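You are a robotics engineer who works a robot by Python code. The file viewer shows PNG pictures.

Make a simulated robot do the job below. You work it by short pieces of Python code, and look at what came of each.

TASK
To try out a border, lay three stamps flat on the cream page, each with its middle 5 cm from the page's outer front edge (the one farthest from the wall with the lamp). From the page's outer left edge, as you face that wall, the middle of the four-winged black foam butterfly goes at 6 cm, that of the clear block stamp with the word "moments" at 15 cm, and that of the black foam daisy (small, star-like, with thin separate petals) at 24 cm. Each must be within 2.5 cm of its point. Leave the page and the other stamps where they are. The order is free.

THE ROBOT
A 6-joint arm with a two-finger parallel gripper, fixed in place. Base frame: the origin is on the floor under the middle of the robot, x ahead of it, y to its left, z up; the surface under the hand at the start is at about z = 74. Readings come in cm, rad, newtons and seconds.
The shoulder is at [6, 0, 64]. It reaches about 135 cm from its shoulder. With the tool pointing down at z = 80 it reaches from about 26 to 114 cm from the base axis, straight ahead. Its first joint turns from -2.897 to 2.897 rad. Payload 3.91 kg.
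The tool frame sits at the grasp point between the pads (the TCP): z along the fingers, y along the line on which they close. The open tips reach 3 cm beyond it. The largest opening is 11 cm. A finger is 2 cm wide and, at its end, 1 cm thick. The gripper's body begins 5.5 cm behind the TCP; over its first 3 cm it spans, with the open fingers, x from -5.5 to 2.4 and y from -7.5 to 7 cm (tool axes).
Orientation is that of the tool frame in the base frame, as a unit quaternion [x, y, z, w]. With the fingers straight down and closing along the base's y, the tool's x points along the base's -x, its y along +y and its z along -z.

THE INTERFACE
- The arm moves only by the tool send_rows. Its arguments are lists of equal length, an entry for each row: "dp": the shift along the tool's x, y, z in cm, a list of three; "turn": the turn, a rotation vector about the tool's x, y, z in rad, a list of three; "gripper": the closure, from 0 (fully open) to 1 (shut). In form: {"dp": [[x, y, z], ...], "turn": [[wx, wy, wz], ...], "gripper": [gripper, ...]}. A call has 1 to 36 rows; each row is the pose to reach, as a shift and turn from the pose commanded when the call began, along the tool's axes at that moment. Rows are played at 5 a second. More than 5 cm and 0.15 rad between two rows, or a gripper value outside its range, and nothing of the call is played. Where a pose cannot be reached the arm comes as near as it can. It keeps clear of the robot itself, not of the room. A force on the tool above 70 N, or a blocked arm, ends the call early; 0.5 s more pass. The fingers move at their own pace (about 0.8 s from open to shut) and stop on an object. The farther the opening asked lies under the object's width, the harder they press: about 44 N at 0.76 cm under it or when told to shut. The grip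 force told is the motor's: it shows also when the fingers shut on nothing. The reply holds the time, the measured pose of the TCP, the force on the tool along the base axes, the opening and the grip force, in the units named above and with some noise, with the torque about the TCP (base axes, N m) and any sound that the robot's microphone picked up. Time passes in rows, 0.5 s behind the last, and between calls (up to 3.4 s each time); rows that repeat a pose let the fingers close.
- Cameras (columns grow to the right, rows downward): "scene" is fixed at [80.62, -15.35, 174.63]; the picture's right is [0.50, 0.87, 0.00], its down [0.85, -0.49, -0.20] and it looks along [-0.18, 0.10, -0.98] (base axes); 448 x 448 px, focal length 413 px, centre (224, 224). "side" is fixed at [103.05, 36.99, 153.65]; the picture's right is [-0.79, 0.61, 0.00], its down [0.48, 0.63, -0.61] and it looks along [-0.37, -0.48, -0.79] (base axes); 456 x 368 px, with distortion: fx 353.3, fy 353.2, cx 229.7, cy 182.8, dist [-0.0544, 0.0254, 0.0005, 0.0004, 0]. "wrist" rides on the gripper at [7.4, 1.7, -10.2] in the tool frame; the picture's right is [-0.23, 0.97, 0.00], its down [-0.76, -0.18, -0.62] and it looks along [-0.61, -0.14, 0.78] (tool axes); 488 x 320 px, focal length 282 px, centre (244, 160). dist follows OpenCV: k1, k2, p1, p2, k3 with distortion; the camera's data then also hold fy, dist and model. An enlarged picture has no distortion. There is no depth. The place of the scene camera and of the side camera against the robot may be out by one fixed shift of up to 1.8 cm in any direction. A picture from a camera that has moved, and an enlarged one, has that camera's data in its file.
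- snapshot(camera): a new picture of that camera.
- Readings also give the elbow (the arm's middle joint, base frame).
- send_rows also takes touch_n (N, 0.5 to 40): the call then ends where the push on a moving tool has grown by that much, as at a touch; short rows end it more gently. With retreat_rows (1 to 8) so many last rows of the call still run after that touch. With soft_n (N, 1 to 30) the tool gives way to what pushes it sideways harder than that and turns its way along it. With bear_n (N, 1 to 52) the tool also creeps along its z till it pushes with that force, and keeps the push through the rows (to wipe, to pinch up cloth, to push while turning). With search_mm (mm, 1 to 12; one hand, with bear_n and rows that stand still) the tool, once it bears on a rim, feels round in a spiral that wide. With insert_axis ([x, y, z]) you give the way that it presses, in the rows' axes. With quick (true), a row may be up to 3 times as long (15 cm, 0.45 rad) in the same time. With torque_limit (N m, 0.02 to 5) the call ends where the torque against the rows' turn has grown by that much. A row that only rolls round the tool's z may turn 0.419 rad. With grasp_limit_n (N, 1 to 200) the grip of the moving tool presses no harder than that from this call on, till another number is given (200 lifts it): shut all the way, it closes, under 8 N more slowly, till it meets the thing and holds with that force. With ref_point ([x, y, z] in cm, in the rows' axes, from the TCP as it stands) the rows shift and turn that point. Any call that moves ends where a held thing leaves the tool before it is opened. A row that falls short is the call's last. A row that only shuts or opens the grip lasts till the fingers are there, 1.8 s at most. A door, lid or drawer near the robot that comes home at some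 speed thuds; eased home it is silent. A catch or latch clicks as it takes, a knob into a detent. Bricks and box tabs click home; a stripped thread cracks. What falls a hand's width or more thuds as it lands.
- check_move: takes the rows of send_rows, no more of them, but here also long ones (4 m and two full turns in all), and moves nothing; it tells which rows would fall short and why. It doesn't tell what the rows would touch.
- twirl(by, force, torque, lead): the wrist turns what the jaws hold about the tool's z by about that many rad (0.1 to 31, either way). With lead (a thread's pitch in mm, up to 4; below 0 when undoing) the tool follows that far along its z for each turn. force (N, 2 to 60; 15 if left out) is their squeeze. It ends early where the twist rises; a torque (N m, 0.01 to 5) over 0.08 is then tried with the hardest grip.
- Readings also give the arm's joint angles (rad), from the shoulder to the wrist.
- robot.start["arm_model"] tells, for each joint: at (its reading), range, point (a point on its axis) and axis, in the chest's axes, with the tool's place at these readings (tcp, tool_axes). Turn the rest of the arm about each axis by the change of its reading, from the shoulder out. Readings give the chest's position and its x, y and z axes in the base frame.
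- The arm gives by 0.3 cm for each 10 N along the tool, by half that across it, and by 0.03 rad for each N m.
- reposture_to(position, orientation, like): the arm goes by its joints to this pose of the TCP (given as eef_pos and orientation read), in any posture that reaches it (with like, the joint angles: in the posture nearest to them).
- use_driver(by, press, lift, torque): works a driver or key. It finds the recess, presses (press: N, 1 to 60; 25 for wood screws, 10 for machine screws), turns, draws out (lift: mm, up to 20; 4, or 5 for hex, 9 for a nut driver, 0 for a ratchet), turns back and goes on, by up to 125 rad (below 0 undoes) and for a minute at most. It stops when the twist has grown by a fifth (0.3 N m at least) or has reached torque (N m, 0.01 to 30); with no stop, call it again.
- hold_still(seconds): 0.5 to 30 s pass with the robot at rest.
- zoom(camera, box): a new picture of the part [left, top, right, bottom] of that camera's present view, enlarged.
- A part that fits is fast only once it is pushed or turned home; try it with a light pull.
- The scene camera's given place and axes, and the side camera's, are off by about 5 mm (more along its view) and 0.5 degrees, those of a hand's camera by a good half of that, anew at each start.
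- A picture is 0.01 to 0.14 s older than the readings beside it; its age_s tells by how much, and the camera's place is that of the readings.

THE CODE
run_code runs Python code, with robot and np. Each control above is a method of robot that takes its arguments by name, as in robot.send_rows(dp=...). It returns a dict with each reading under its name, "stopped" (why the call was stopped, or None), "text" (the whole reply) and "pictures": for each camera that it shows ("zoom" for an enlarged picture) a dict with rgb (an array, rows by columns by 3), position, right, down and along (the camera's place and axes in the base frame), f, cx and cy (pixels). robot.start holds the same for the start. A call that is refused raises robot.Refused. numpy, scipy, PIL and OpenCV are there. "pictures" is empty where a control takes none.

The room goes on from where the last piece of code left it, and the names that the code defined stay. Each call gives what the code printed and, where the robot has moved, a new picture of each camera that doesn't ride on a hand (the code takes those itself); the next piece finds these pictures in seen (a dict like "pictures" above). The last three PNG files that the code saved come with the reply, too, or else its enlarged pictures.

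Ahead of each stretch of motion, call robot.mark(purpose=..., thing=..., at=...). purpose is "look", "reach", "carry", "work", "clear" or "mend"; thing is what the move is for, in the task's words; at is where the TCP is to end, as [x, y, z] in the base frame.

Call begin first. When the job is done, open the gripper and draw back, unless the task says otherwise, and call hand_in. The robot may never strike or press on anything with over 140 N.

Request:
begin()

```text
The code runs in /workdir/runs/start0.
time: 0.0
eef_pos: [54.19, -11.81, 99.49]
orientation: [0.0, 1.0, 0.001, -0.001]
wrist_force: [-0.6, 0.1, -0.2]
ft_torque: [0.01, 0.02, 0.04]
opening: 10.98
grasp_force: 0.0
joint angles: [0.243, -0.169, 0.0, 1.88, 0.0, 1.429, -0.243]
elbow: [0.46, 1.29, 123.11]
chest position: [6.17, 0.01, 63.83]
chest axes: [[1.0, 0.0002, -0.0022], [-0.0002, 1.0, 0.0003], [0.0022, -0.0003, 1.0]]
at 0 s; pictures: scene, side
```

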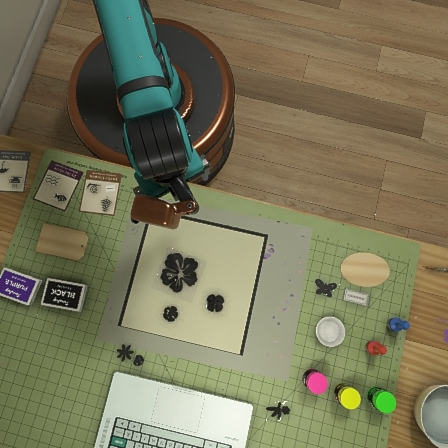

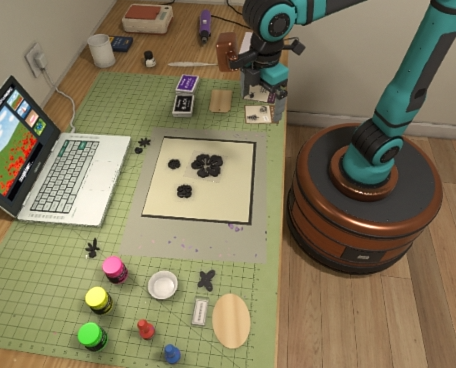

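```python
import numpy as np, cv2
from PIL import Image
print(robot.start.keys())
for k,v in robot.start.items():
    if k not in('pictures',): print(k, v)
for c,p in robot.start['pictures'].items():
    print(c,{k:(v if k!='rgb' else v.shape) for k,v in p.items()})
z1=robot.zoom(camera='scene',box=[295,245,405,355])
z2=robot.zoom(camera='scene',box=[90,300,190,400])
z3=robot.zoom(camera='scene',box=[240,370,320,448])
for z in (z1,z2,z3):
    print({k:(v if k!='rgb' else v.shape) for k,v in z['pictures']['zoom'].items()})
```

```text
dict_keys(['stopped', 'text', 'time', 'eef_pos', 'orientation', 'wrist_force', 'ft_torque', 'opening', 'grasp_force', 'joint angles', 'elbow', 'chest position', 'chest axes', 'pictures', 'arm_model'])
stopped None
text time: 0.0
eef_pos: [54.19, -11.81, 99.49]
orientation: [0.0, 1.0, 0.001, -0.001]
wrist_force: [-0.6, 0.1, -0.2]
ft_torque: [0.01, 0.02, 0.04]
opening: 10.98
grasp_force: 0.0
joint angles: [0.243, -0.169, 0.0, 1.88, 0.0, 1.429, -0.243]
elbow: [0.46, 1.29, 123.11]
chest position: [6.17, 0.01, 63.83]
chest axes: [[1.0, 0.0002, -0.0022], [-0.0002, 1.0, 0.0003], [0.0022, -0.0003, 1.0]]
time 0.0
eef_pos [54.19, -11.81, 99.49]
orientation [0.0, 1.0, 0.001, -0.001]
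wrist_force [-0.6, 0.1, -0.2]
ft_torque [0.01, 0.02, 0.04]
opening 10.98
grasp_force 0.0
joint angles [0.243, -0.169, 0.0, 1.88, 0.0, 1.429, -0.243]
elbow [0.46, 1.29, 123.11]
chest position [6.17, 0.01, 63.83]
chest axes [[1.0, 0.0002, -0.0022], [-0.0002, 1.0, 0.0003], [0.0022, -0.0003, 1.0]]
arm_model {'at': [0.24173, -0.17017, 0.0, 1.88042, 0.00017, 1.43012, -0.24208], 'range': [[-2.86234, 2.86234], [-1.46608, 2.05949], [0.0, 0.0], [0.03491, 2.56563], [-2.86234, 2.86234], [-2.00713, 2.00713], [-3.00197, 3.00197]], 'point': [[-0.11, 0.01, -14.93], [-0.14, 0.02, 0.07], [-3.1, 0.75, 17.59], [-5.59, 1.35, 59.26], [11.87, -2.96, 61.44], [47.65, -11.78, 56.35], [47.68, -11.78, 49.35]], 'axis': [[0.0022, -0.0003, -1.0], [0.2395, 0.9709, 0.0002], [0.0, 0.0, 0.0], [0.2395, 0.9709, 0.0002], [0.9618, -0.2372, -0.1369], [0.2395, 0.9709, 0.0005], [0.0033, -0.0003, -1.0]], 'slides': [False, False, False, False, False, False, False], 'tcp': [47.72, -11.79, 35.85], 'tool_axes': [[-1.0, -0.0002, -0.0033], [-0.0002, 1.0, -0.0003], [0.0033, -0.0003, -1.0]]}
scene {'position': array([ 80.62, -15.35, 174.63]), 'right': array([0.4994, 0.8664, 0.    ]), 'down': array([ 0.8483, -0.489 , -0.2032]), 'along': array([-0.1761,  0.1015, -0.9791]), 'f': 413.4, 'cx': 224.0, 'cy': 224.0, 'age_s': 0.113, 'rgb': (448, 448, 3)}
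wrist {'position': array([ 46.7 ,  -9.99, 109.84]), 'right': array([2.270e-01, 9.739e-01, 1.000e-04]), 'down': array([ 0.7621, -0.1777,  0.6226]), 'along': array([ 0.6064, -0.1412, -0.7825]), 'f': 282.0, 'cx': 244.0, 'cy': 160.0, 'age_s': 0.034, 'rgb': (320, 488, 3)}
side {'position': array([103.05,  36.99, 153.65]), 'right': array([-0.7905,  0.6125,  0.    ]), 'down': array([ 0.485 ,  0.626 , -0.6107]), 'along': array([-0.374 , -0.4828, -0.7919]), 'f': 353.3, 'cx': 229.7, 'cy': 182.8, 'fy': 353.2, 'dist': array([-0.0544,  0.0254,  0.0005,  0.0004,  0.    ]), 'model': 'radial', 'age_s': 0.084, 'rgb': (368, 456, 3)}
{'position': array([ 80.62, -15.35, 174.63]), 'right': array([0.4994, 0.8664, 0.    ]), 'down': array([ 0.8483, -0.489 , -0.2032]), 'along': array([-0.1761,  0.1015, -0.9791]), 'f': 1683.6, 'cx': -289.2, 'cy': -85.5, 'age_s': 0.113, 'rgb': (448, 448, 3)}
{'position': array([ 80.62, -15.35, 174.63]), 'right': array([0.4994, 0.8664, 0.    ]), 'down': array([ 0.8483, -0.489 , -0.2032]), 'along': array([-0.1761,  0.1015, -0.9791]), 'f': 1852.0, 'cx': 600.3, 'cy': -340.5, 'age_s': 0.113, 'rgb': (448, 448, 3)}
{'position': array([ 80.62, -15.35, 174.63]), 'right': array([0.4994, 0.8664, 0.    ]), 'down': array([ 0.8483, -0.489 , -0.2032]), 'along': array([-0.1761,  0.1015, -0.9791]), 'f': 2315.0, 'cx': -89.6, 'cy': -806.4, 'age_s': 0.113, 'rgb': (448, 448, 3)}
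at 0 s; pictures: 002_zoom.png, 003_zoom.png, 004_zoom.png
```

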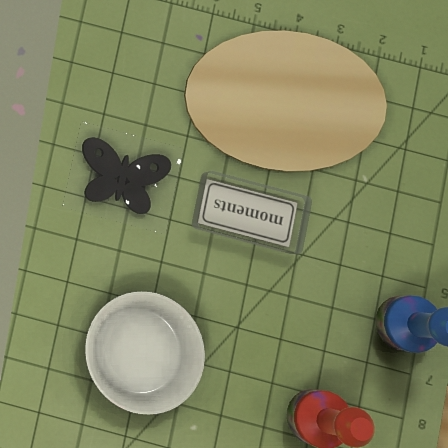

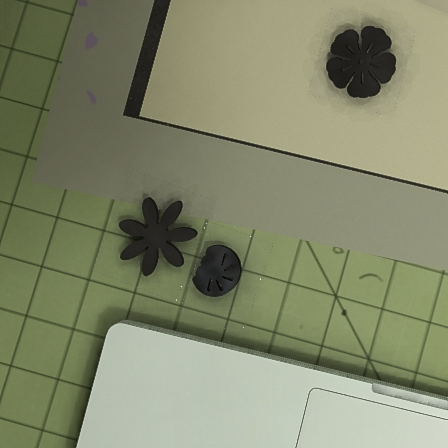

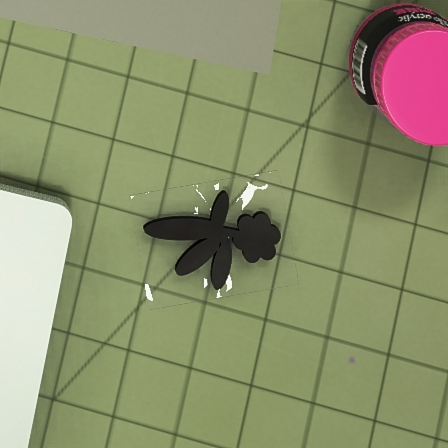

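```python
def save(rgb,name,s=1):
    im=Image.fromarray(np.asarray(rgb).astype(np.uint8))
    if s!=1: im=im.resize((int(im.width*s),int(im.height*s)),Image.LANCZOS)
    im.save(name)
save(robot.start['pictures']['wrist']['rgb'],'w0.png',2)
save(robot.start['pictures']['side']['rgb'],'s0.png',2)
save(robot.start['pictures']['scene']['rgb'],'sc0.png',2)
```

```text
at 0 s; pictures: w0.png, s0.png, sc0.png
```

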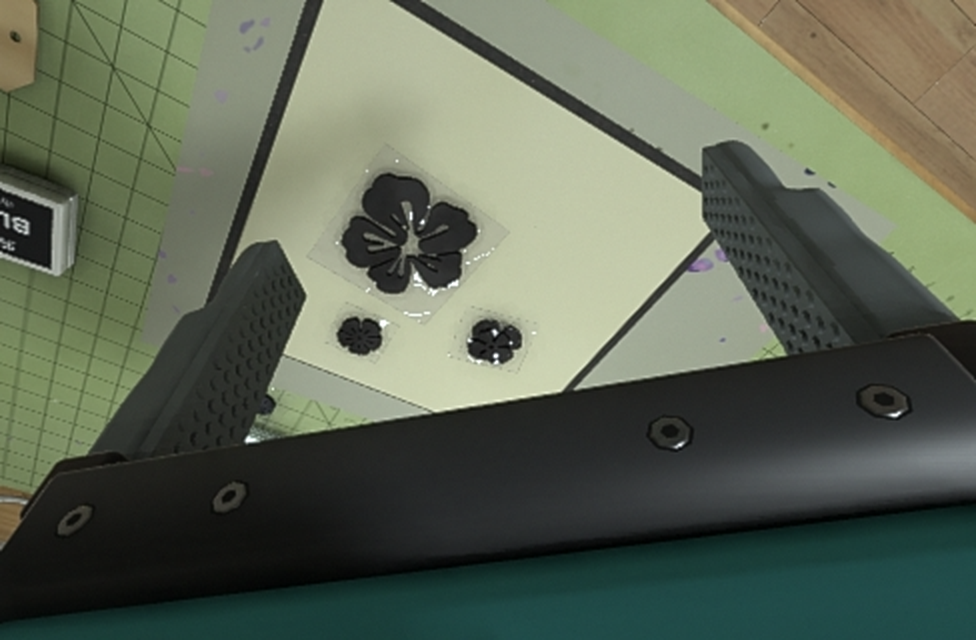

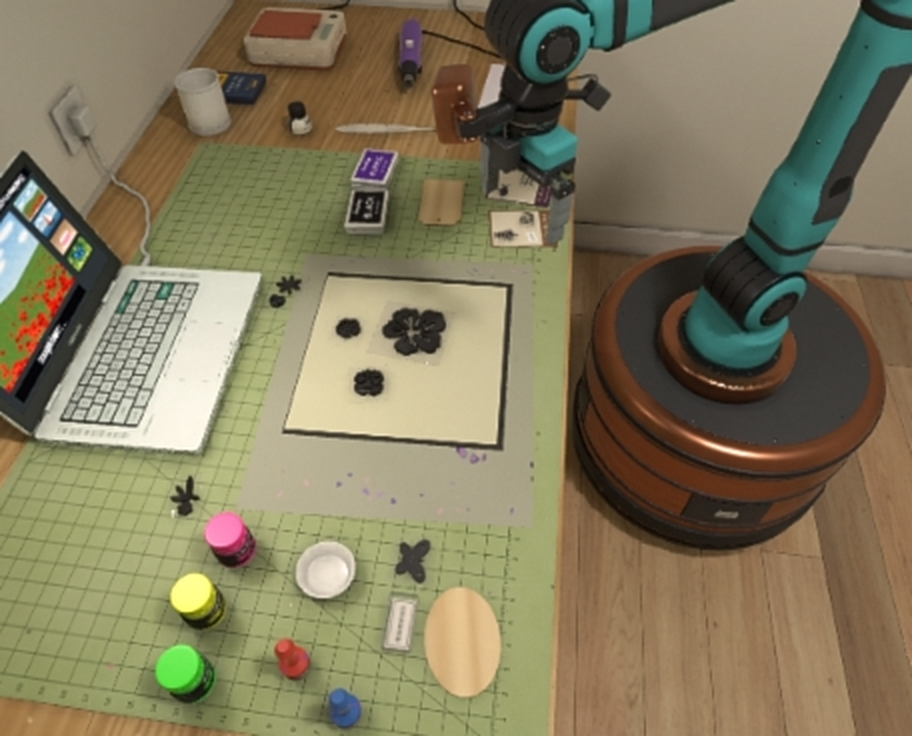

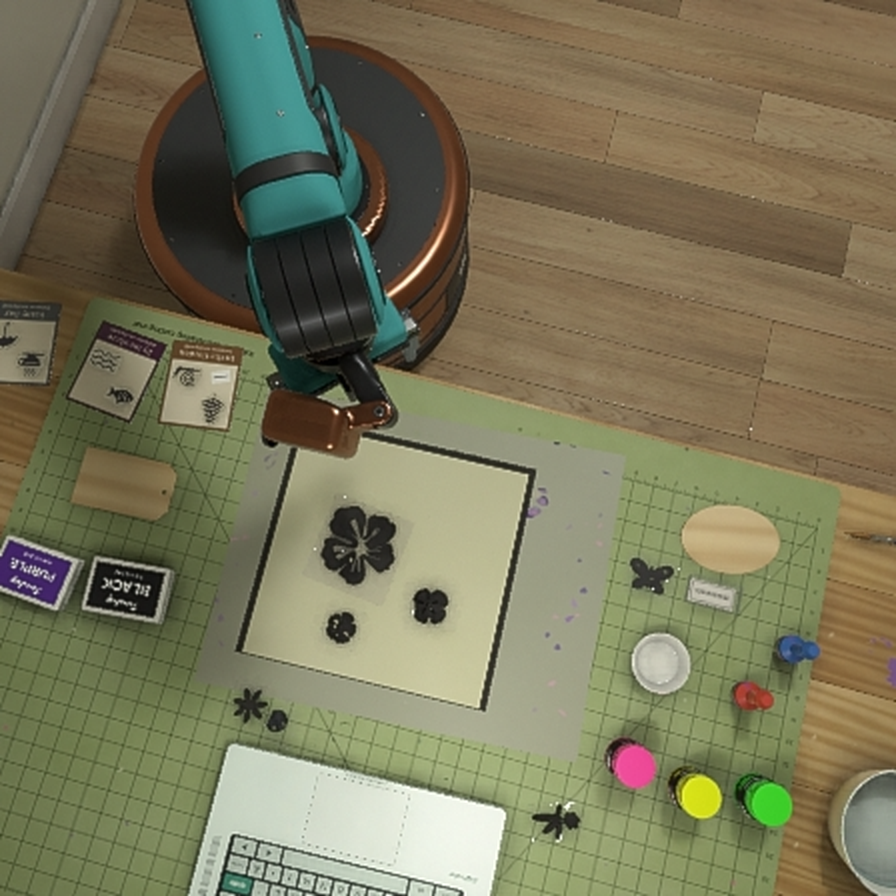

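```python
a=robot.zoom(camera='side',box=[0,0,150,121])
b=robot.zoom(camera='side',box=[120,0,270,121])
c=robot.zoom(camera='side',box=[280,0,456,142])
```

```text
at 0 s; pictures: 005_zoom.png, 006_zoom.png, 007_zoom.png
```

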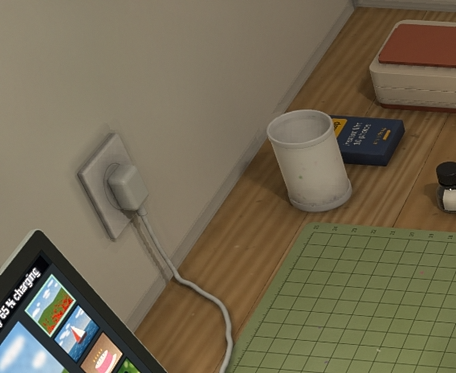

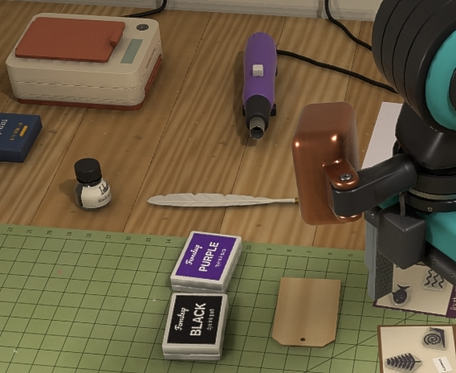

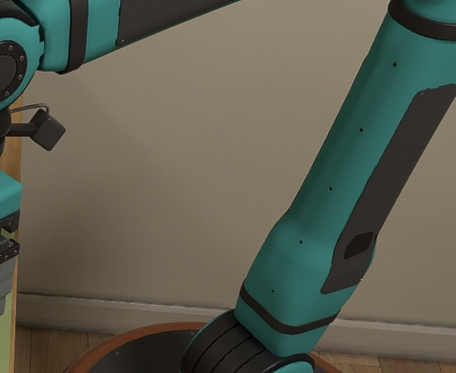

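```python
from scipy.spatial.transform import Rotation as R
def ray(p,u,v):
    x=(u-p['cx'])/p['f']; y=(v-p['cy'])/p.get('fy',p['f'])
    if 'dist' in p and p.get('dist') is not None:
        pt=cv2.undistortPoints(np.array([[[x,y]]],float),np.eye(3),np.array(p['dist'],float))
        x,y=pt[0,0]
    d=np.array(p['along'])+x*np.array(p['right'])+y*np.array(p['down'])
    return np.array(p['position'],float),d/np.linalg.norm(d)
def onz(p,u,v,z=74):
    o,d=ray(p,u,v); return o+d*(z-o[2])/d[2]
def proj(p,P):
    P=np.atleast_2d(P)-np.array(p['position'])
    x=P@np.array(p['right']);y=P@np.array(p['down']);z=P@np.array(p['along'])
    x=x/z;y=y/z
    if 'dist' in p and p.get('dist') is not None:
        k1,k2,p1,p2,k3=p['dist']; r2=x*x+y*y
        s=1+k1*r2+k2*r2*r2+k3*r2**3
        x,y=x*s+2*p1*x*y+p2*(r2+2*x*x), y*s+p1*(r2+2*y*y)+2*p2*x*y
    return np.stack([p['cx']+p['f']*x,p['cy']+p.get('fy',p['f'])*y],-1)
def tri(obs):
    A=np.zeros((3,3));b=np.zeros(3)
    rs=[ray(*o) for o in obs]
    for o,d in rs:
        M=np.eye(3)-np.outer(d,d);A+=M;b+=M@o
    X=np.linalg.solve(A,b)
    return X,[round(float(np.linalg.norm(np.cross(X-o,d))),2) for o,d in rs]
def ortho(p,x0,x1,y0,y1,z=74,s=20,grid=0):
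    # up = +x, left = +y
    xs=x1-(np.arange(int((x1-x0)*s))+.5)/s; ys=y1-(np.arange(int((y1-y0)*s))+.5)/s
    X,Y=np.meshgrid(xs,ys,indexing='ij')
    uv=proj(p,np.stack([X.ravel(),Y.ravel(),np.full(X.size,z)],1)).astype(np.float32)
    im=cv2.remap(np.asarray(p['rgb']).astype(np.uint8),uv[:,0].reshape(X.shape)-.5,uv[:,1].reshape(X.shape)-.5,cv2.INTER_CUBIC)
    im=np.ascontiguousarray(im)
    if grid:
        for x in np.arange(np.ceil(x0/grid)*grid,x1,grid):
            r=int((x1-x)*s); cv2.line(im,(0,r),(10,r),(255,0,0),1); cv2.putText(im,'%g'%x,(12,r+4),0,.4,(255,0,0),1)
        for y in np.arange(np.ceil(y0/grid)*grid,y1,grid):
            c=int((y1-y)*s); cv2.line(im,(c,0),(c,10),(255,0,0),1); cv2.putText(im,'%g'%y,(c-8,22),0,.4,(255,0,0),1)
    return im
P0=robot.start['pictures']
save(ortho(P0['scene'],25,115,-55,45,s=9,grid=5),'o1.png')
save(ortho(P0['side'],25,115,-55,45,s=9,grid=5),'o2.png')
save(ortho(P0['wrist'],25,115,-55,45,s=9,grid=5),'o3.png')
```

```text
at 0 s; pictures: o1.png, o2.png, o3.png
```

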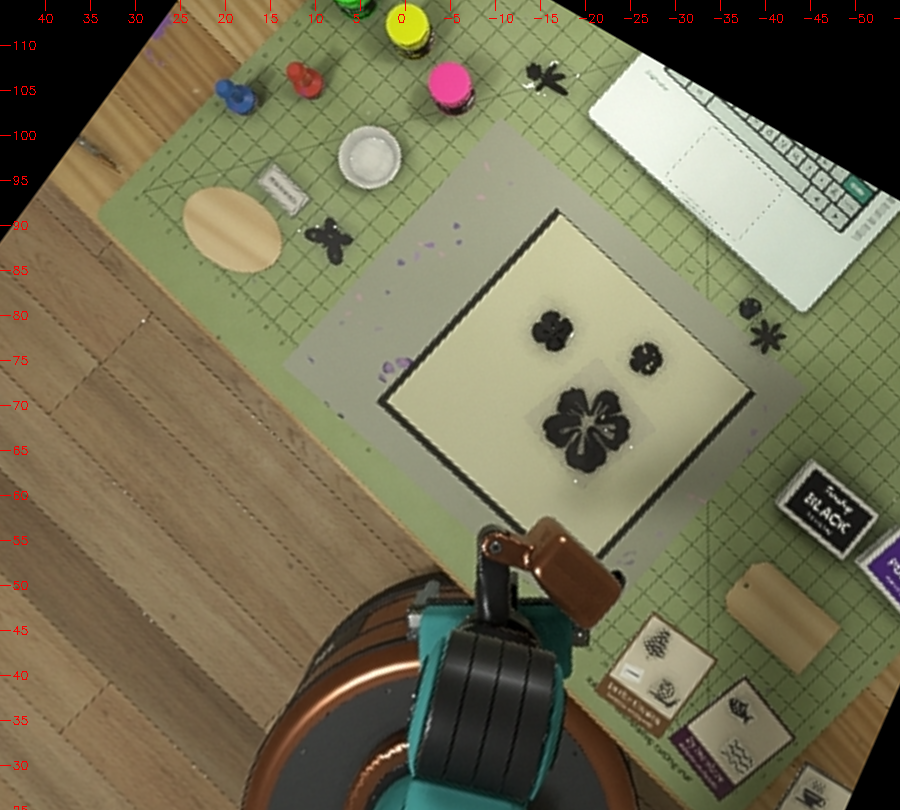

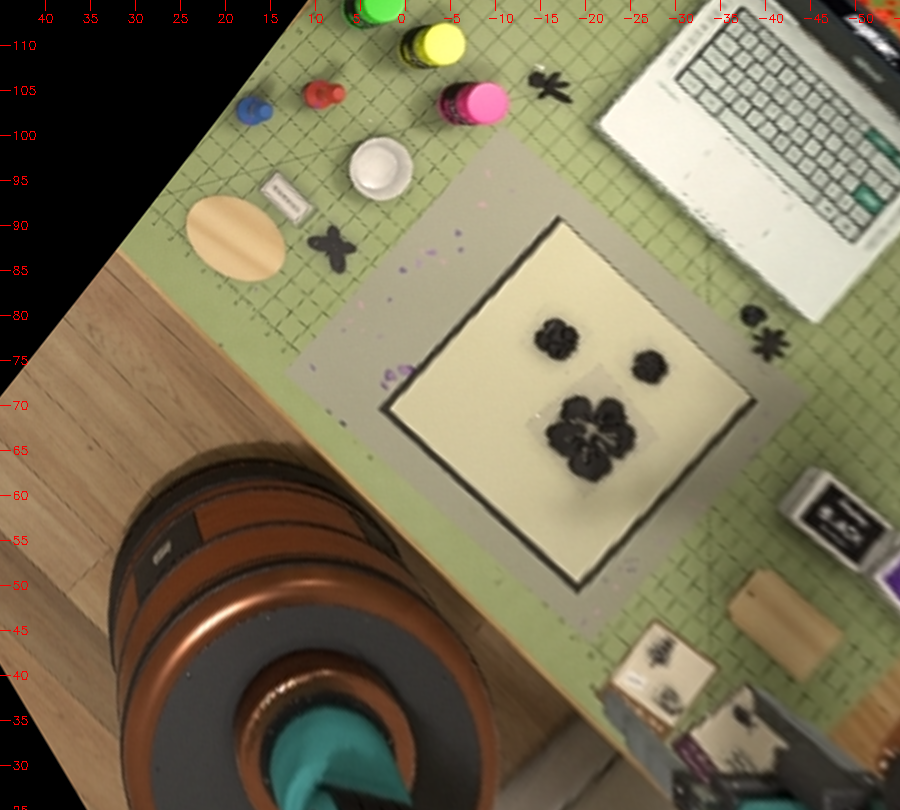

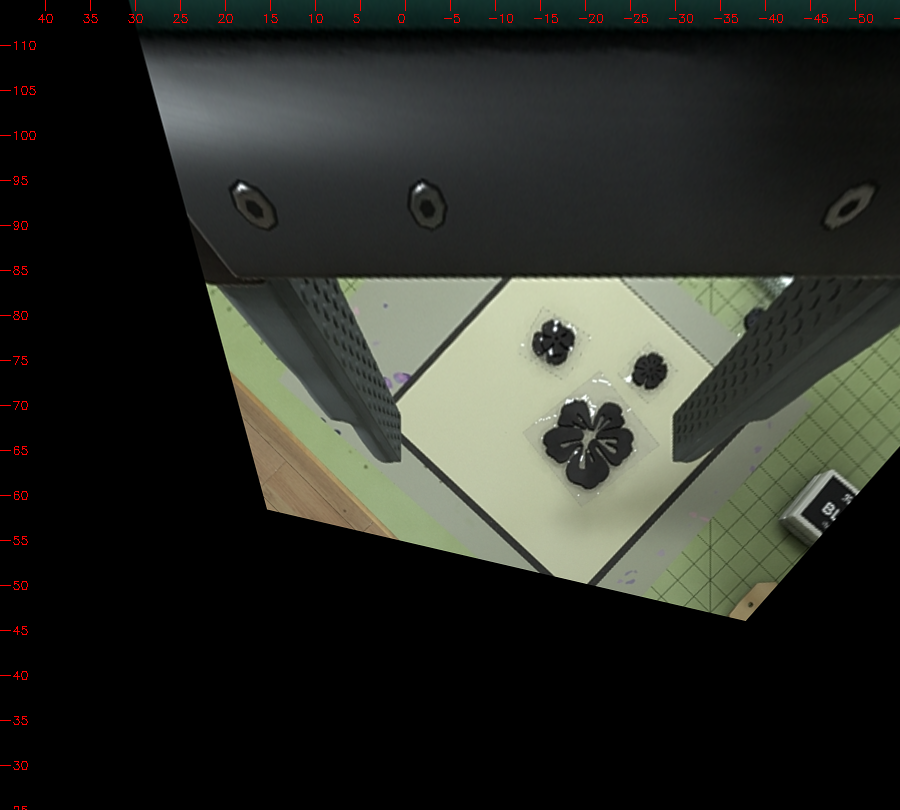

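```python
def Z(cam,P,half):
    p=P0[cam]; u,v=proj(p,P)[0]
    H,W=p['rgb'].shape[:2]
    hw=half; hh=half*H/W
    return robot.zoom(camera=cam,box=[float(u-hw),float(v-hh),float(u+hw),float(v+hh)])['pictures']['zoom']
zb_sc=Z('scene',[91,11,74],37); zb_si=Z('side',[90,11,74],38)
zd_sc=Z('scene',[78.5,-39.5,74],30); zd_si=Z('side',[78,-39.5,74],30)
save(zb_si['rgb'],'a.png',2); save(zd_si['rgb'],'b.png',2); save(np.hstack([zb_sc['rgb'],zd_sc['rgb']]),'c.png',1.6)
```

```text
at 0 s; pictures: a.png, b.png, c.png
```

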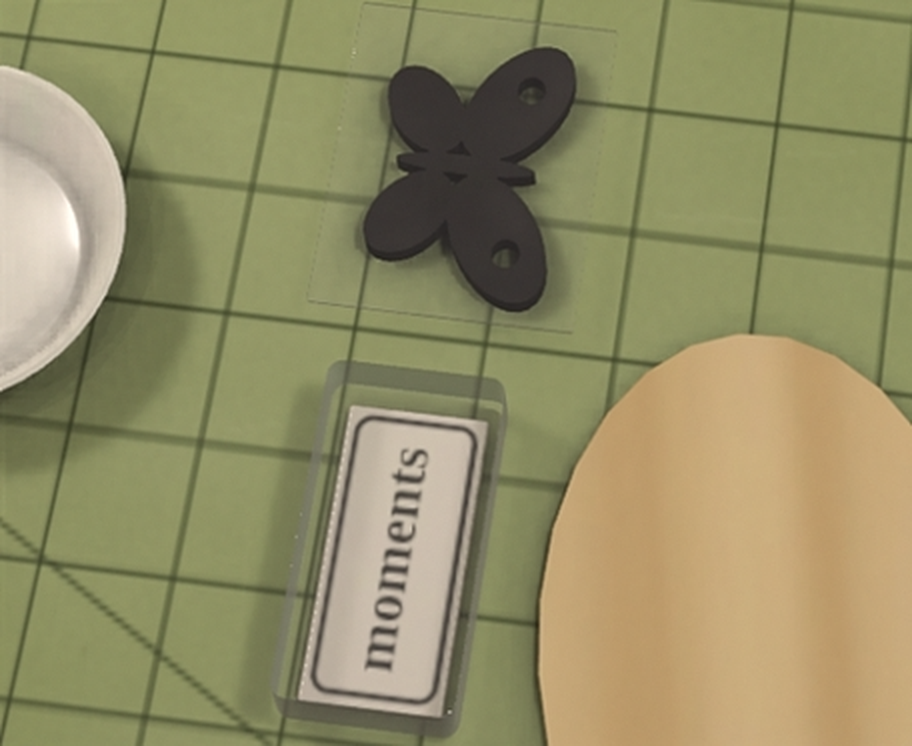

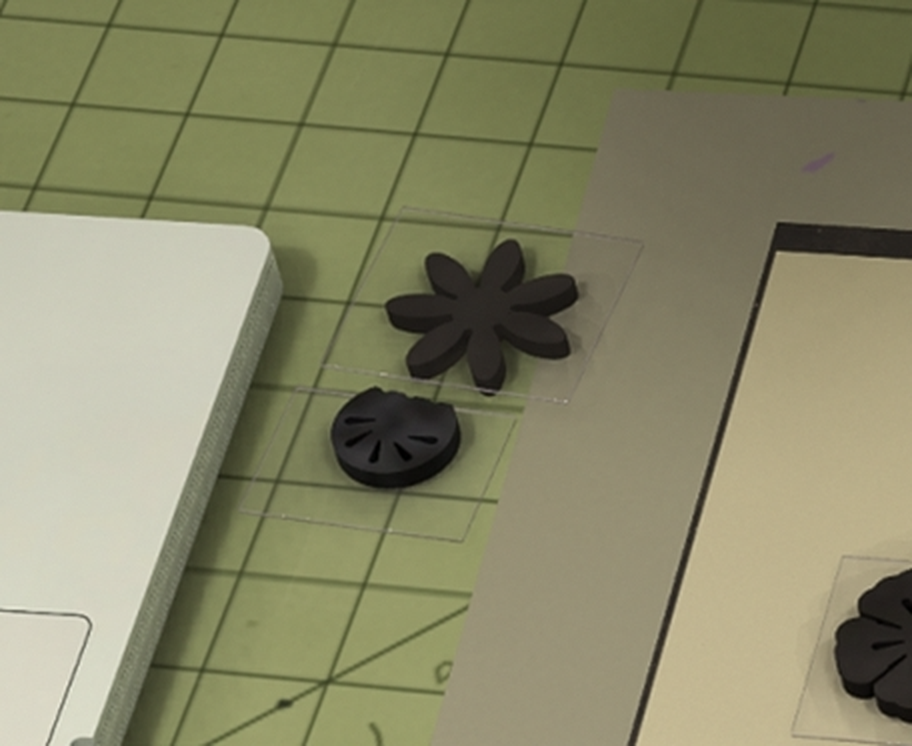

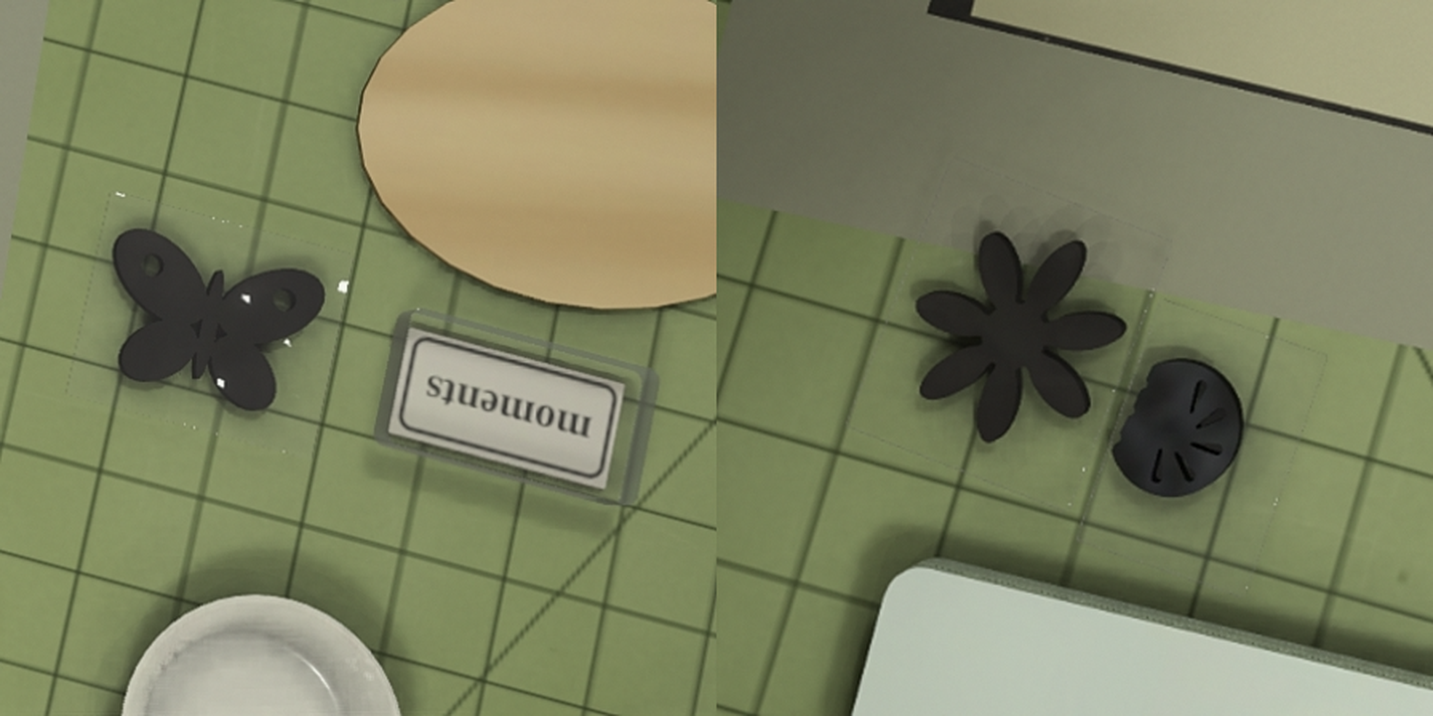

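```python
zp_sc=Z('scene',[70,-18,74],85); zp_si=Z('side',[70,-18,74],80)
zp_w=robot.zoom(camera='wrist',box=[60,0,400,223])['pictures']['zoom']
save(ortho(zp_sc,45,95,-43,7,s=18,grid=2),'o1.png')
save(ortho(zp_si,45,95,-43,7,s=18,grid=2),'o2.png')
save(ortho(zp_w,45,95,-43,7,s=18,grid=2),'o3.png')
```

```text
at 0 s; pictures: o1.png, o2.png, o3.png
```

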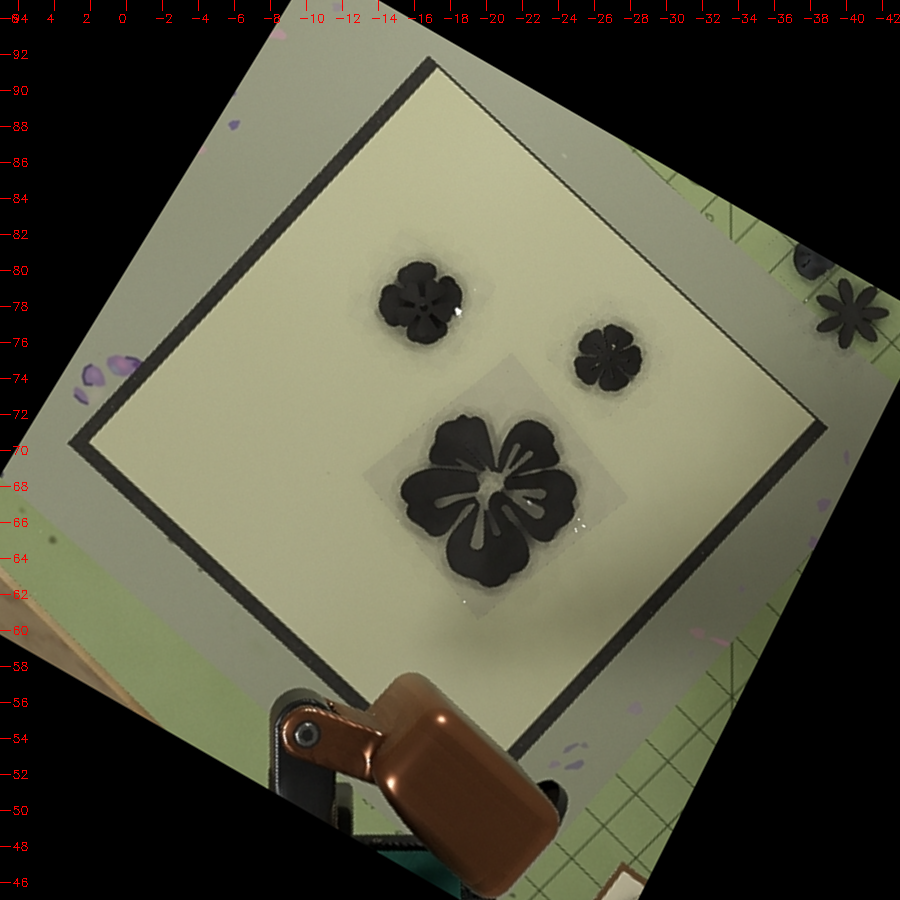

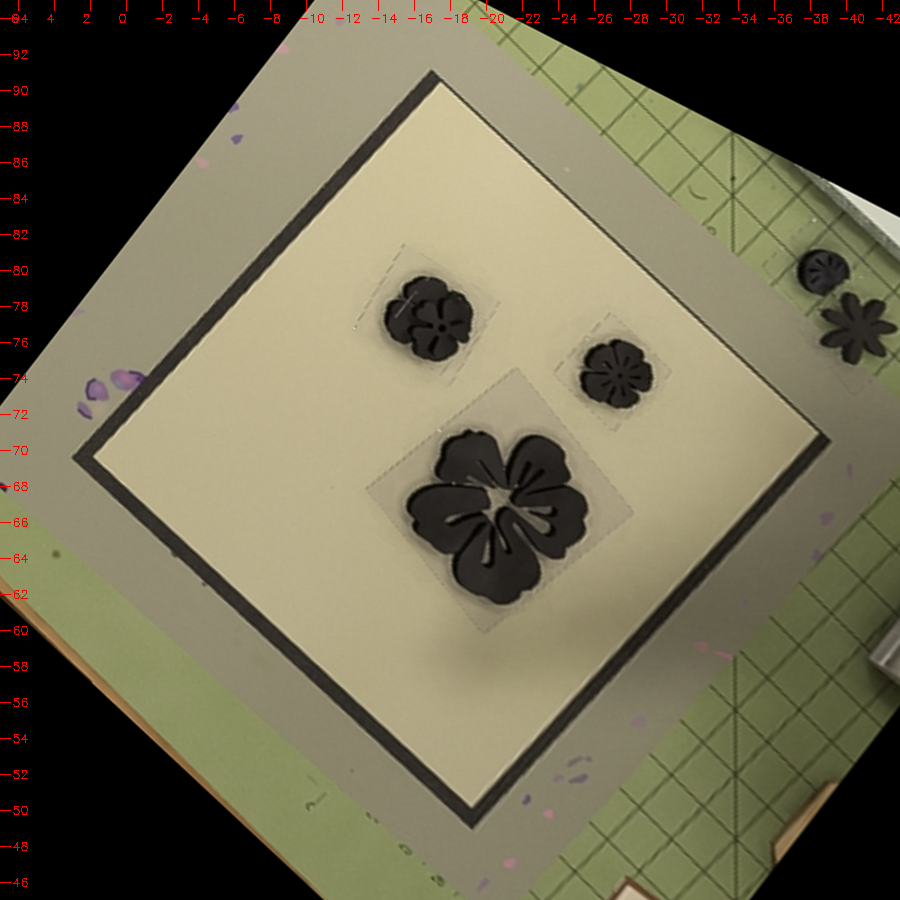

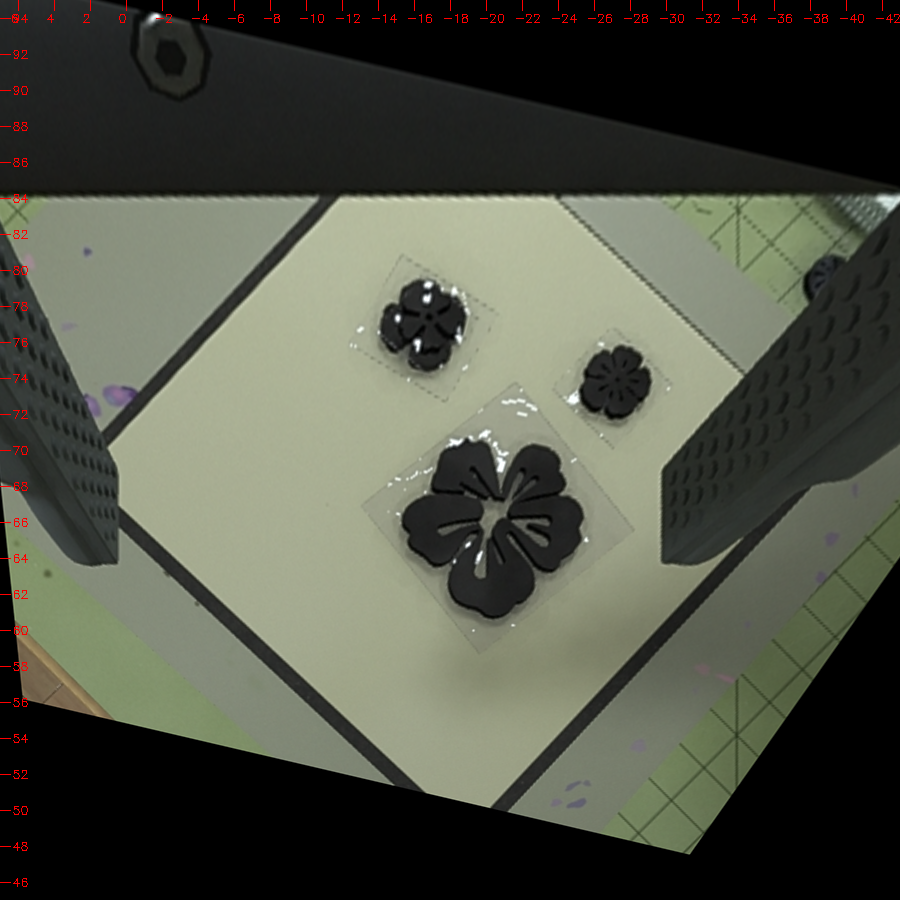

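```python
def ortho2(p,c,ang,hw,hh,z=74,s=40,tick=1):
    # up = direction ang (base), centre c ; returns image, and a function pixel->base
    up=np.array([np.cos(ang),np.sin(ang)]); rt=np.array([np.sin(ang),-np.cos(ang)])
    a=(np.arange(int(2*hw*s))+.5)/s-hw; b=hh-(np.arange(int(2*hh*s))+.5)/s
    B,A=np.meshgrid(b,a,indexing='ij')
    X=c[0]+A*rt[0]+B*up[0]; Y=c[1]+A*rt[1]+B*up[1]
    uv=proj(p,np.stack([X.ravel(),Y.ravel(),np.full(X.size,z)],1)).astype(np.float32)
    im=np.ascontiguousarray(cv2.remap(np.asarray(p['rgb']).astype(np.uint8),uv[:,0].reshape(X.shape)-.5,uv[:,1].reshape(X.shape)-.5,cv2.INTER_CUBIC))
    if tick:
        for k in np.arange(-int(hw/tick)*tick,hw,tick):
            x=int((k+hw)*s); cv2.line(im,(x,0),(x,8),(255,0,0),1); cv2.putText(im,'%g'%k,(x-6,20),0,.35,(255,0,0),1)
        for k in np.arange(-int(hh/tick)*tick,hh,tick):
            y=int((hh-k)*s); cv2.line(im,(0,y),(8,y),(255,0,0),1); cv2.putText(im,'%g'%k,(10,y+4),0,.35,(255,0,0),1)
    return im
ANG=np.radians(-43)
def enh(im,lo=None,hi=None):
    g=im.astype(float); 
    lo=np.percentile(g,15) if lo is None else lo; hi=np.percentile(g,99) if hi is None else hi
    return np.clip((g-lo)/(hi-lo)*255,0,255).astype(np.uint8)
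zz=robot.zoom(camera='scene',box=[270,240,448,418])['pictures']['zoom']
save(enh(ortho2(zz,[100,6],ANG,20,20,s=22,tick=5)),'a.png')
zz2=robot.zoom(camera='side',box=[60,0,260,161])['pictures']['zoom']
save(enh(ortho2(zz2,[55,-70],ANG,40,40,s=11,tick=5)),'b.png')
save(np.hstack([enh(ortho2(zd_sc,[78.5,-39.5],ANG,7,7,s=50)),enh(ortho2(zd_si,[77.7,-39.7],ANG,7,7,s=50))]),'c.png')
```

```text
at 0 s; pictures: a.png, b.png, c.png
```

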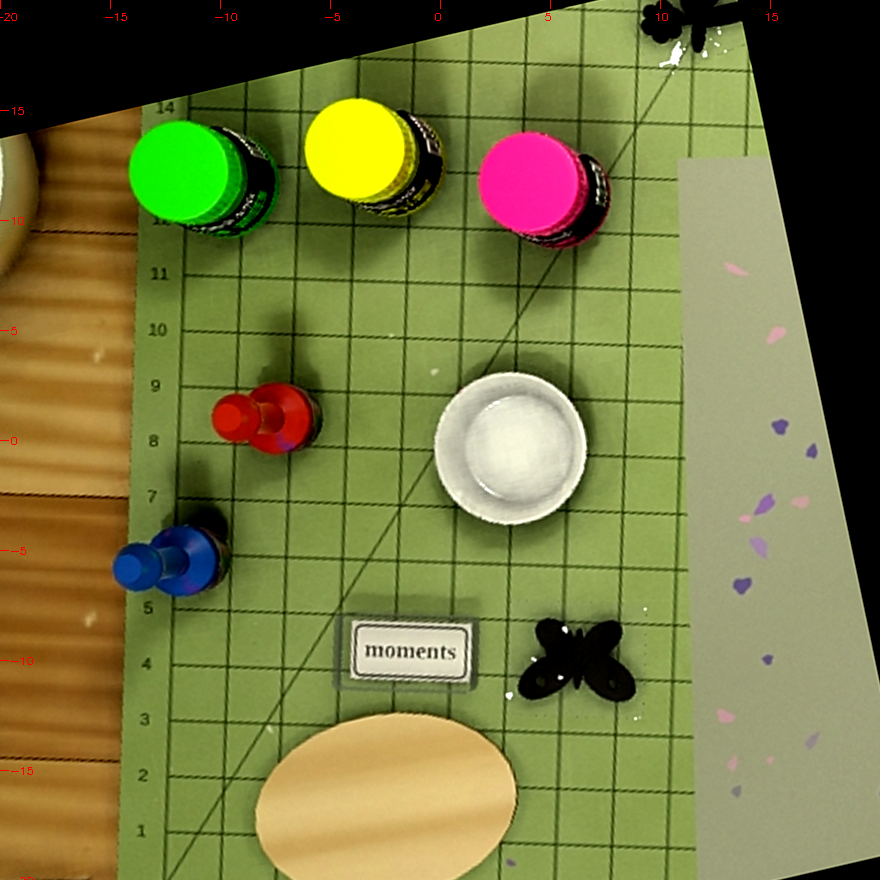

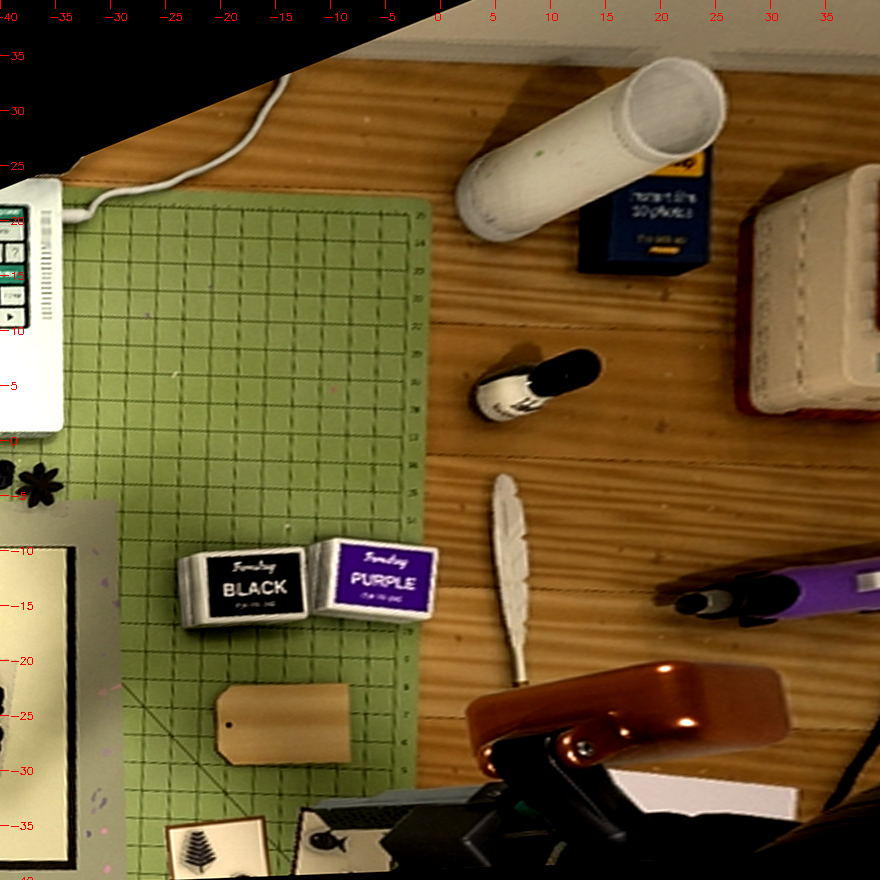

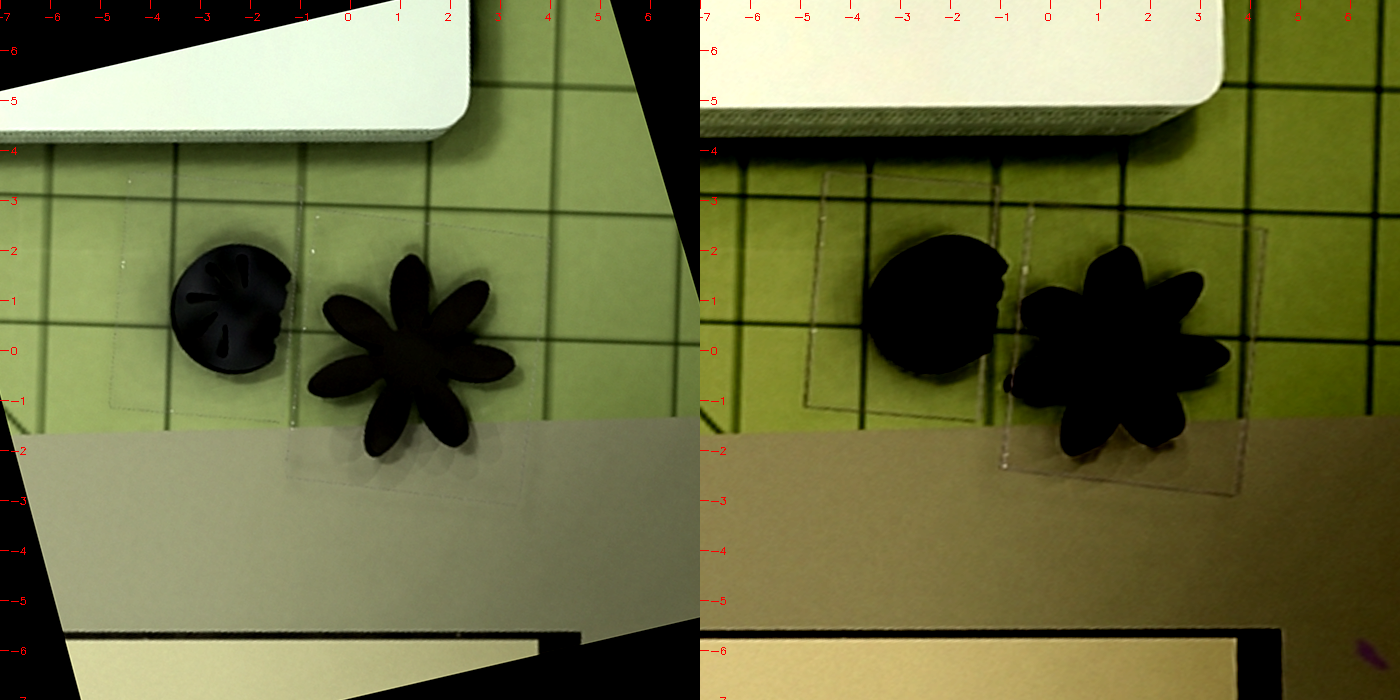

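```python
save(np.vstack([enh(ortho2(zb_sc,[91,11],ANG,9,6,s=55)),enh(ortho2(zb_si,[90.1,10.8],ANG,9,6,s=55))]),'a.png')
zf=robot.zoom(camera='side',box=[225,50,305,130])['pictures']['zoom']
save(zf['rgb'],'b.png',2)
zfl=robot.zoom(camera='wrist',box=[30,105,190,250])['pictures']['zoom']
zfr=robot.zoom(camera='wrist',box=[328,55,488,200])['pictures']['zoom']
print(zfl['rgb'].shape,zfr['rgb'].shape)
save(np.hstack([zfl['rgb'],zfr['rgb']]),'c.png',1.5)
```

```text
(320, 488, 3) (320, 488, 3)
at 0 s; pictures: a.png, b.png, c.png
```

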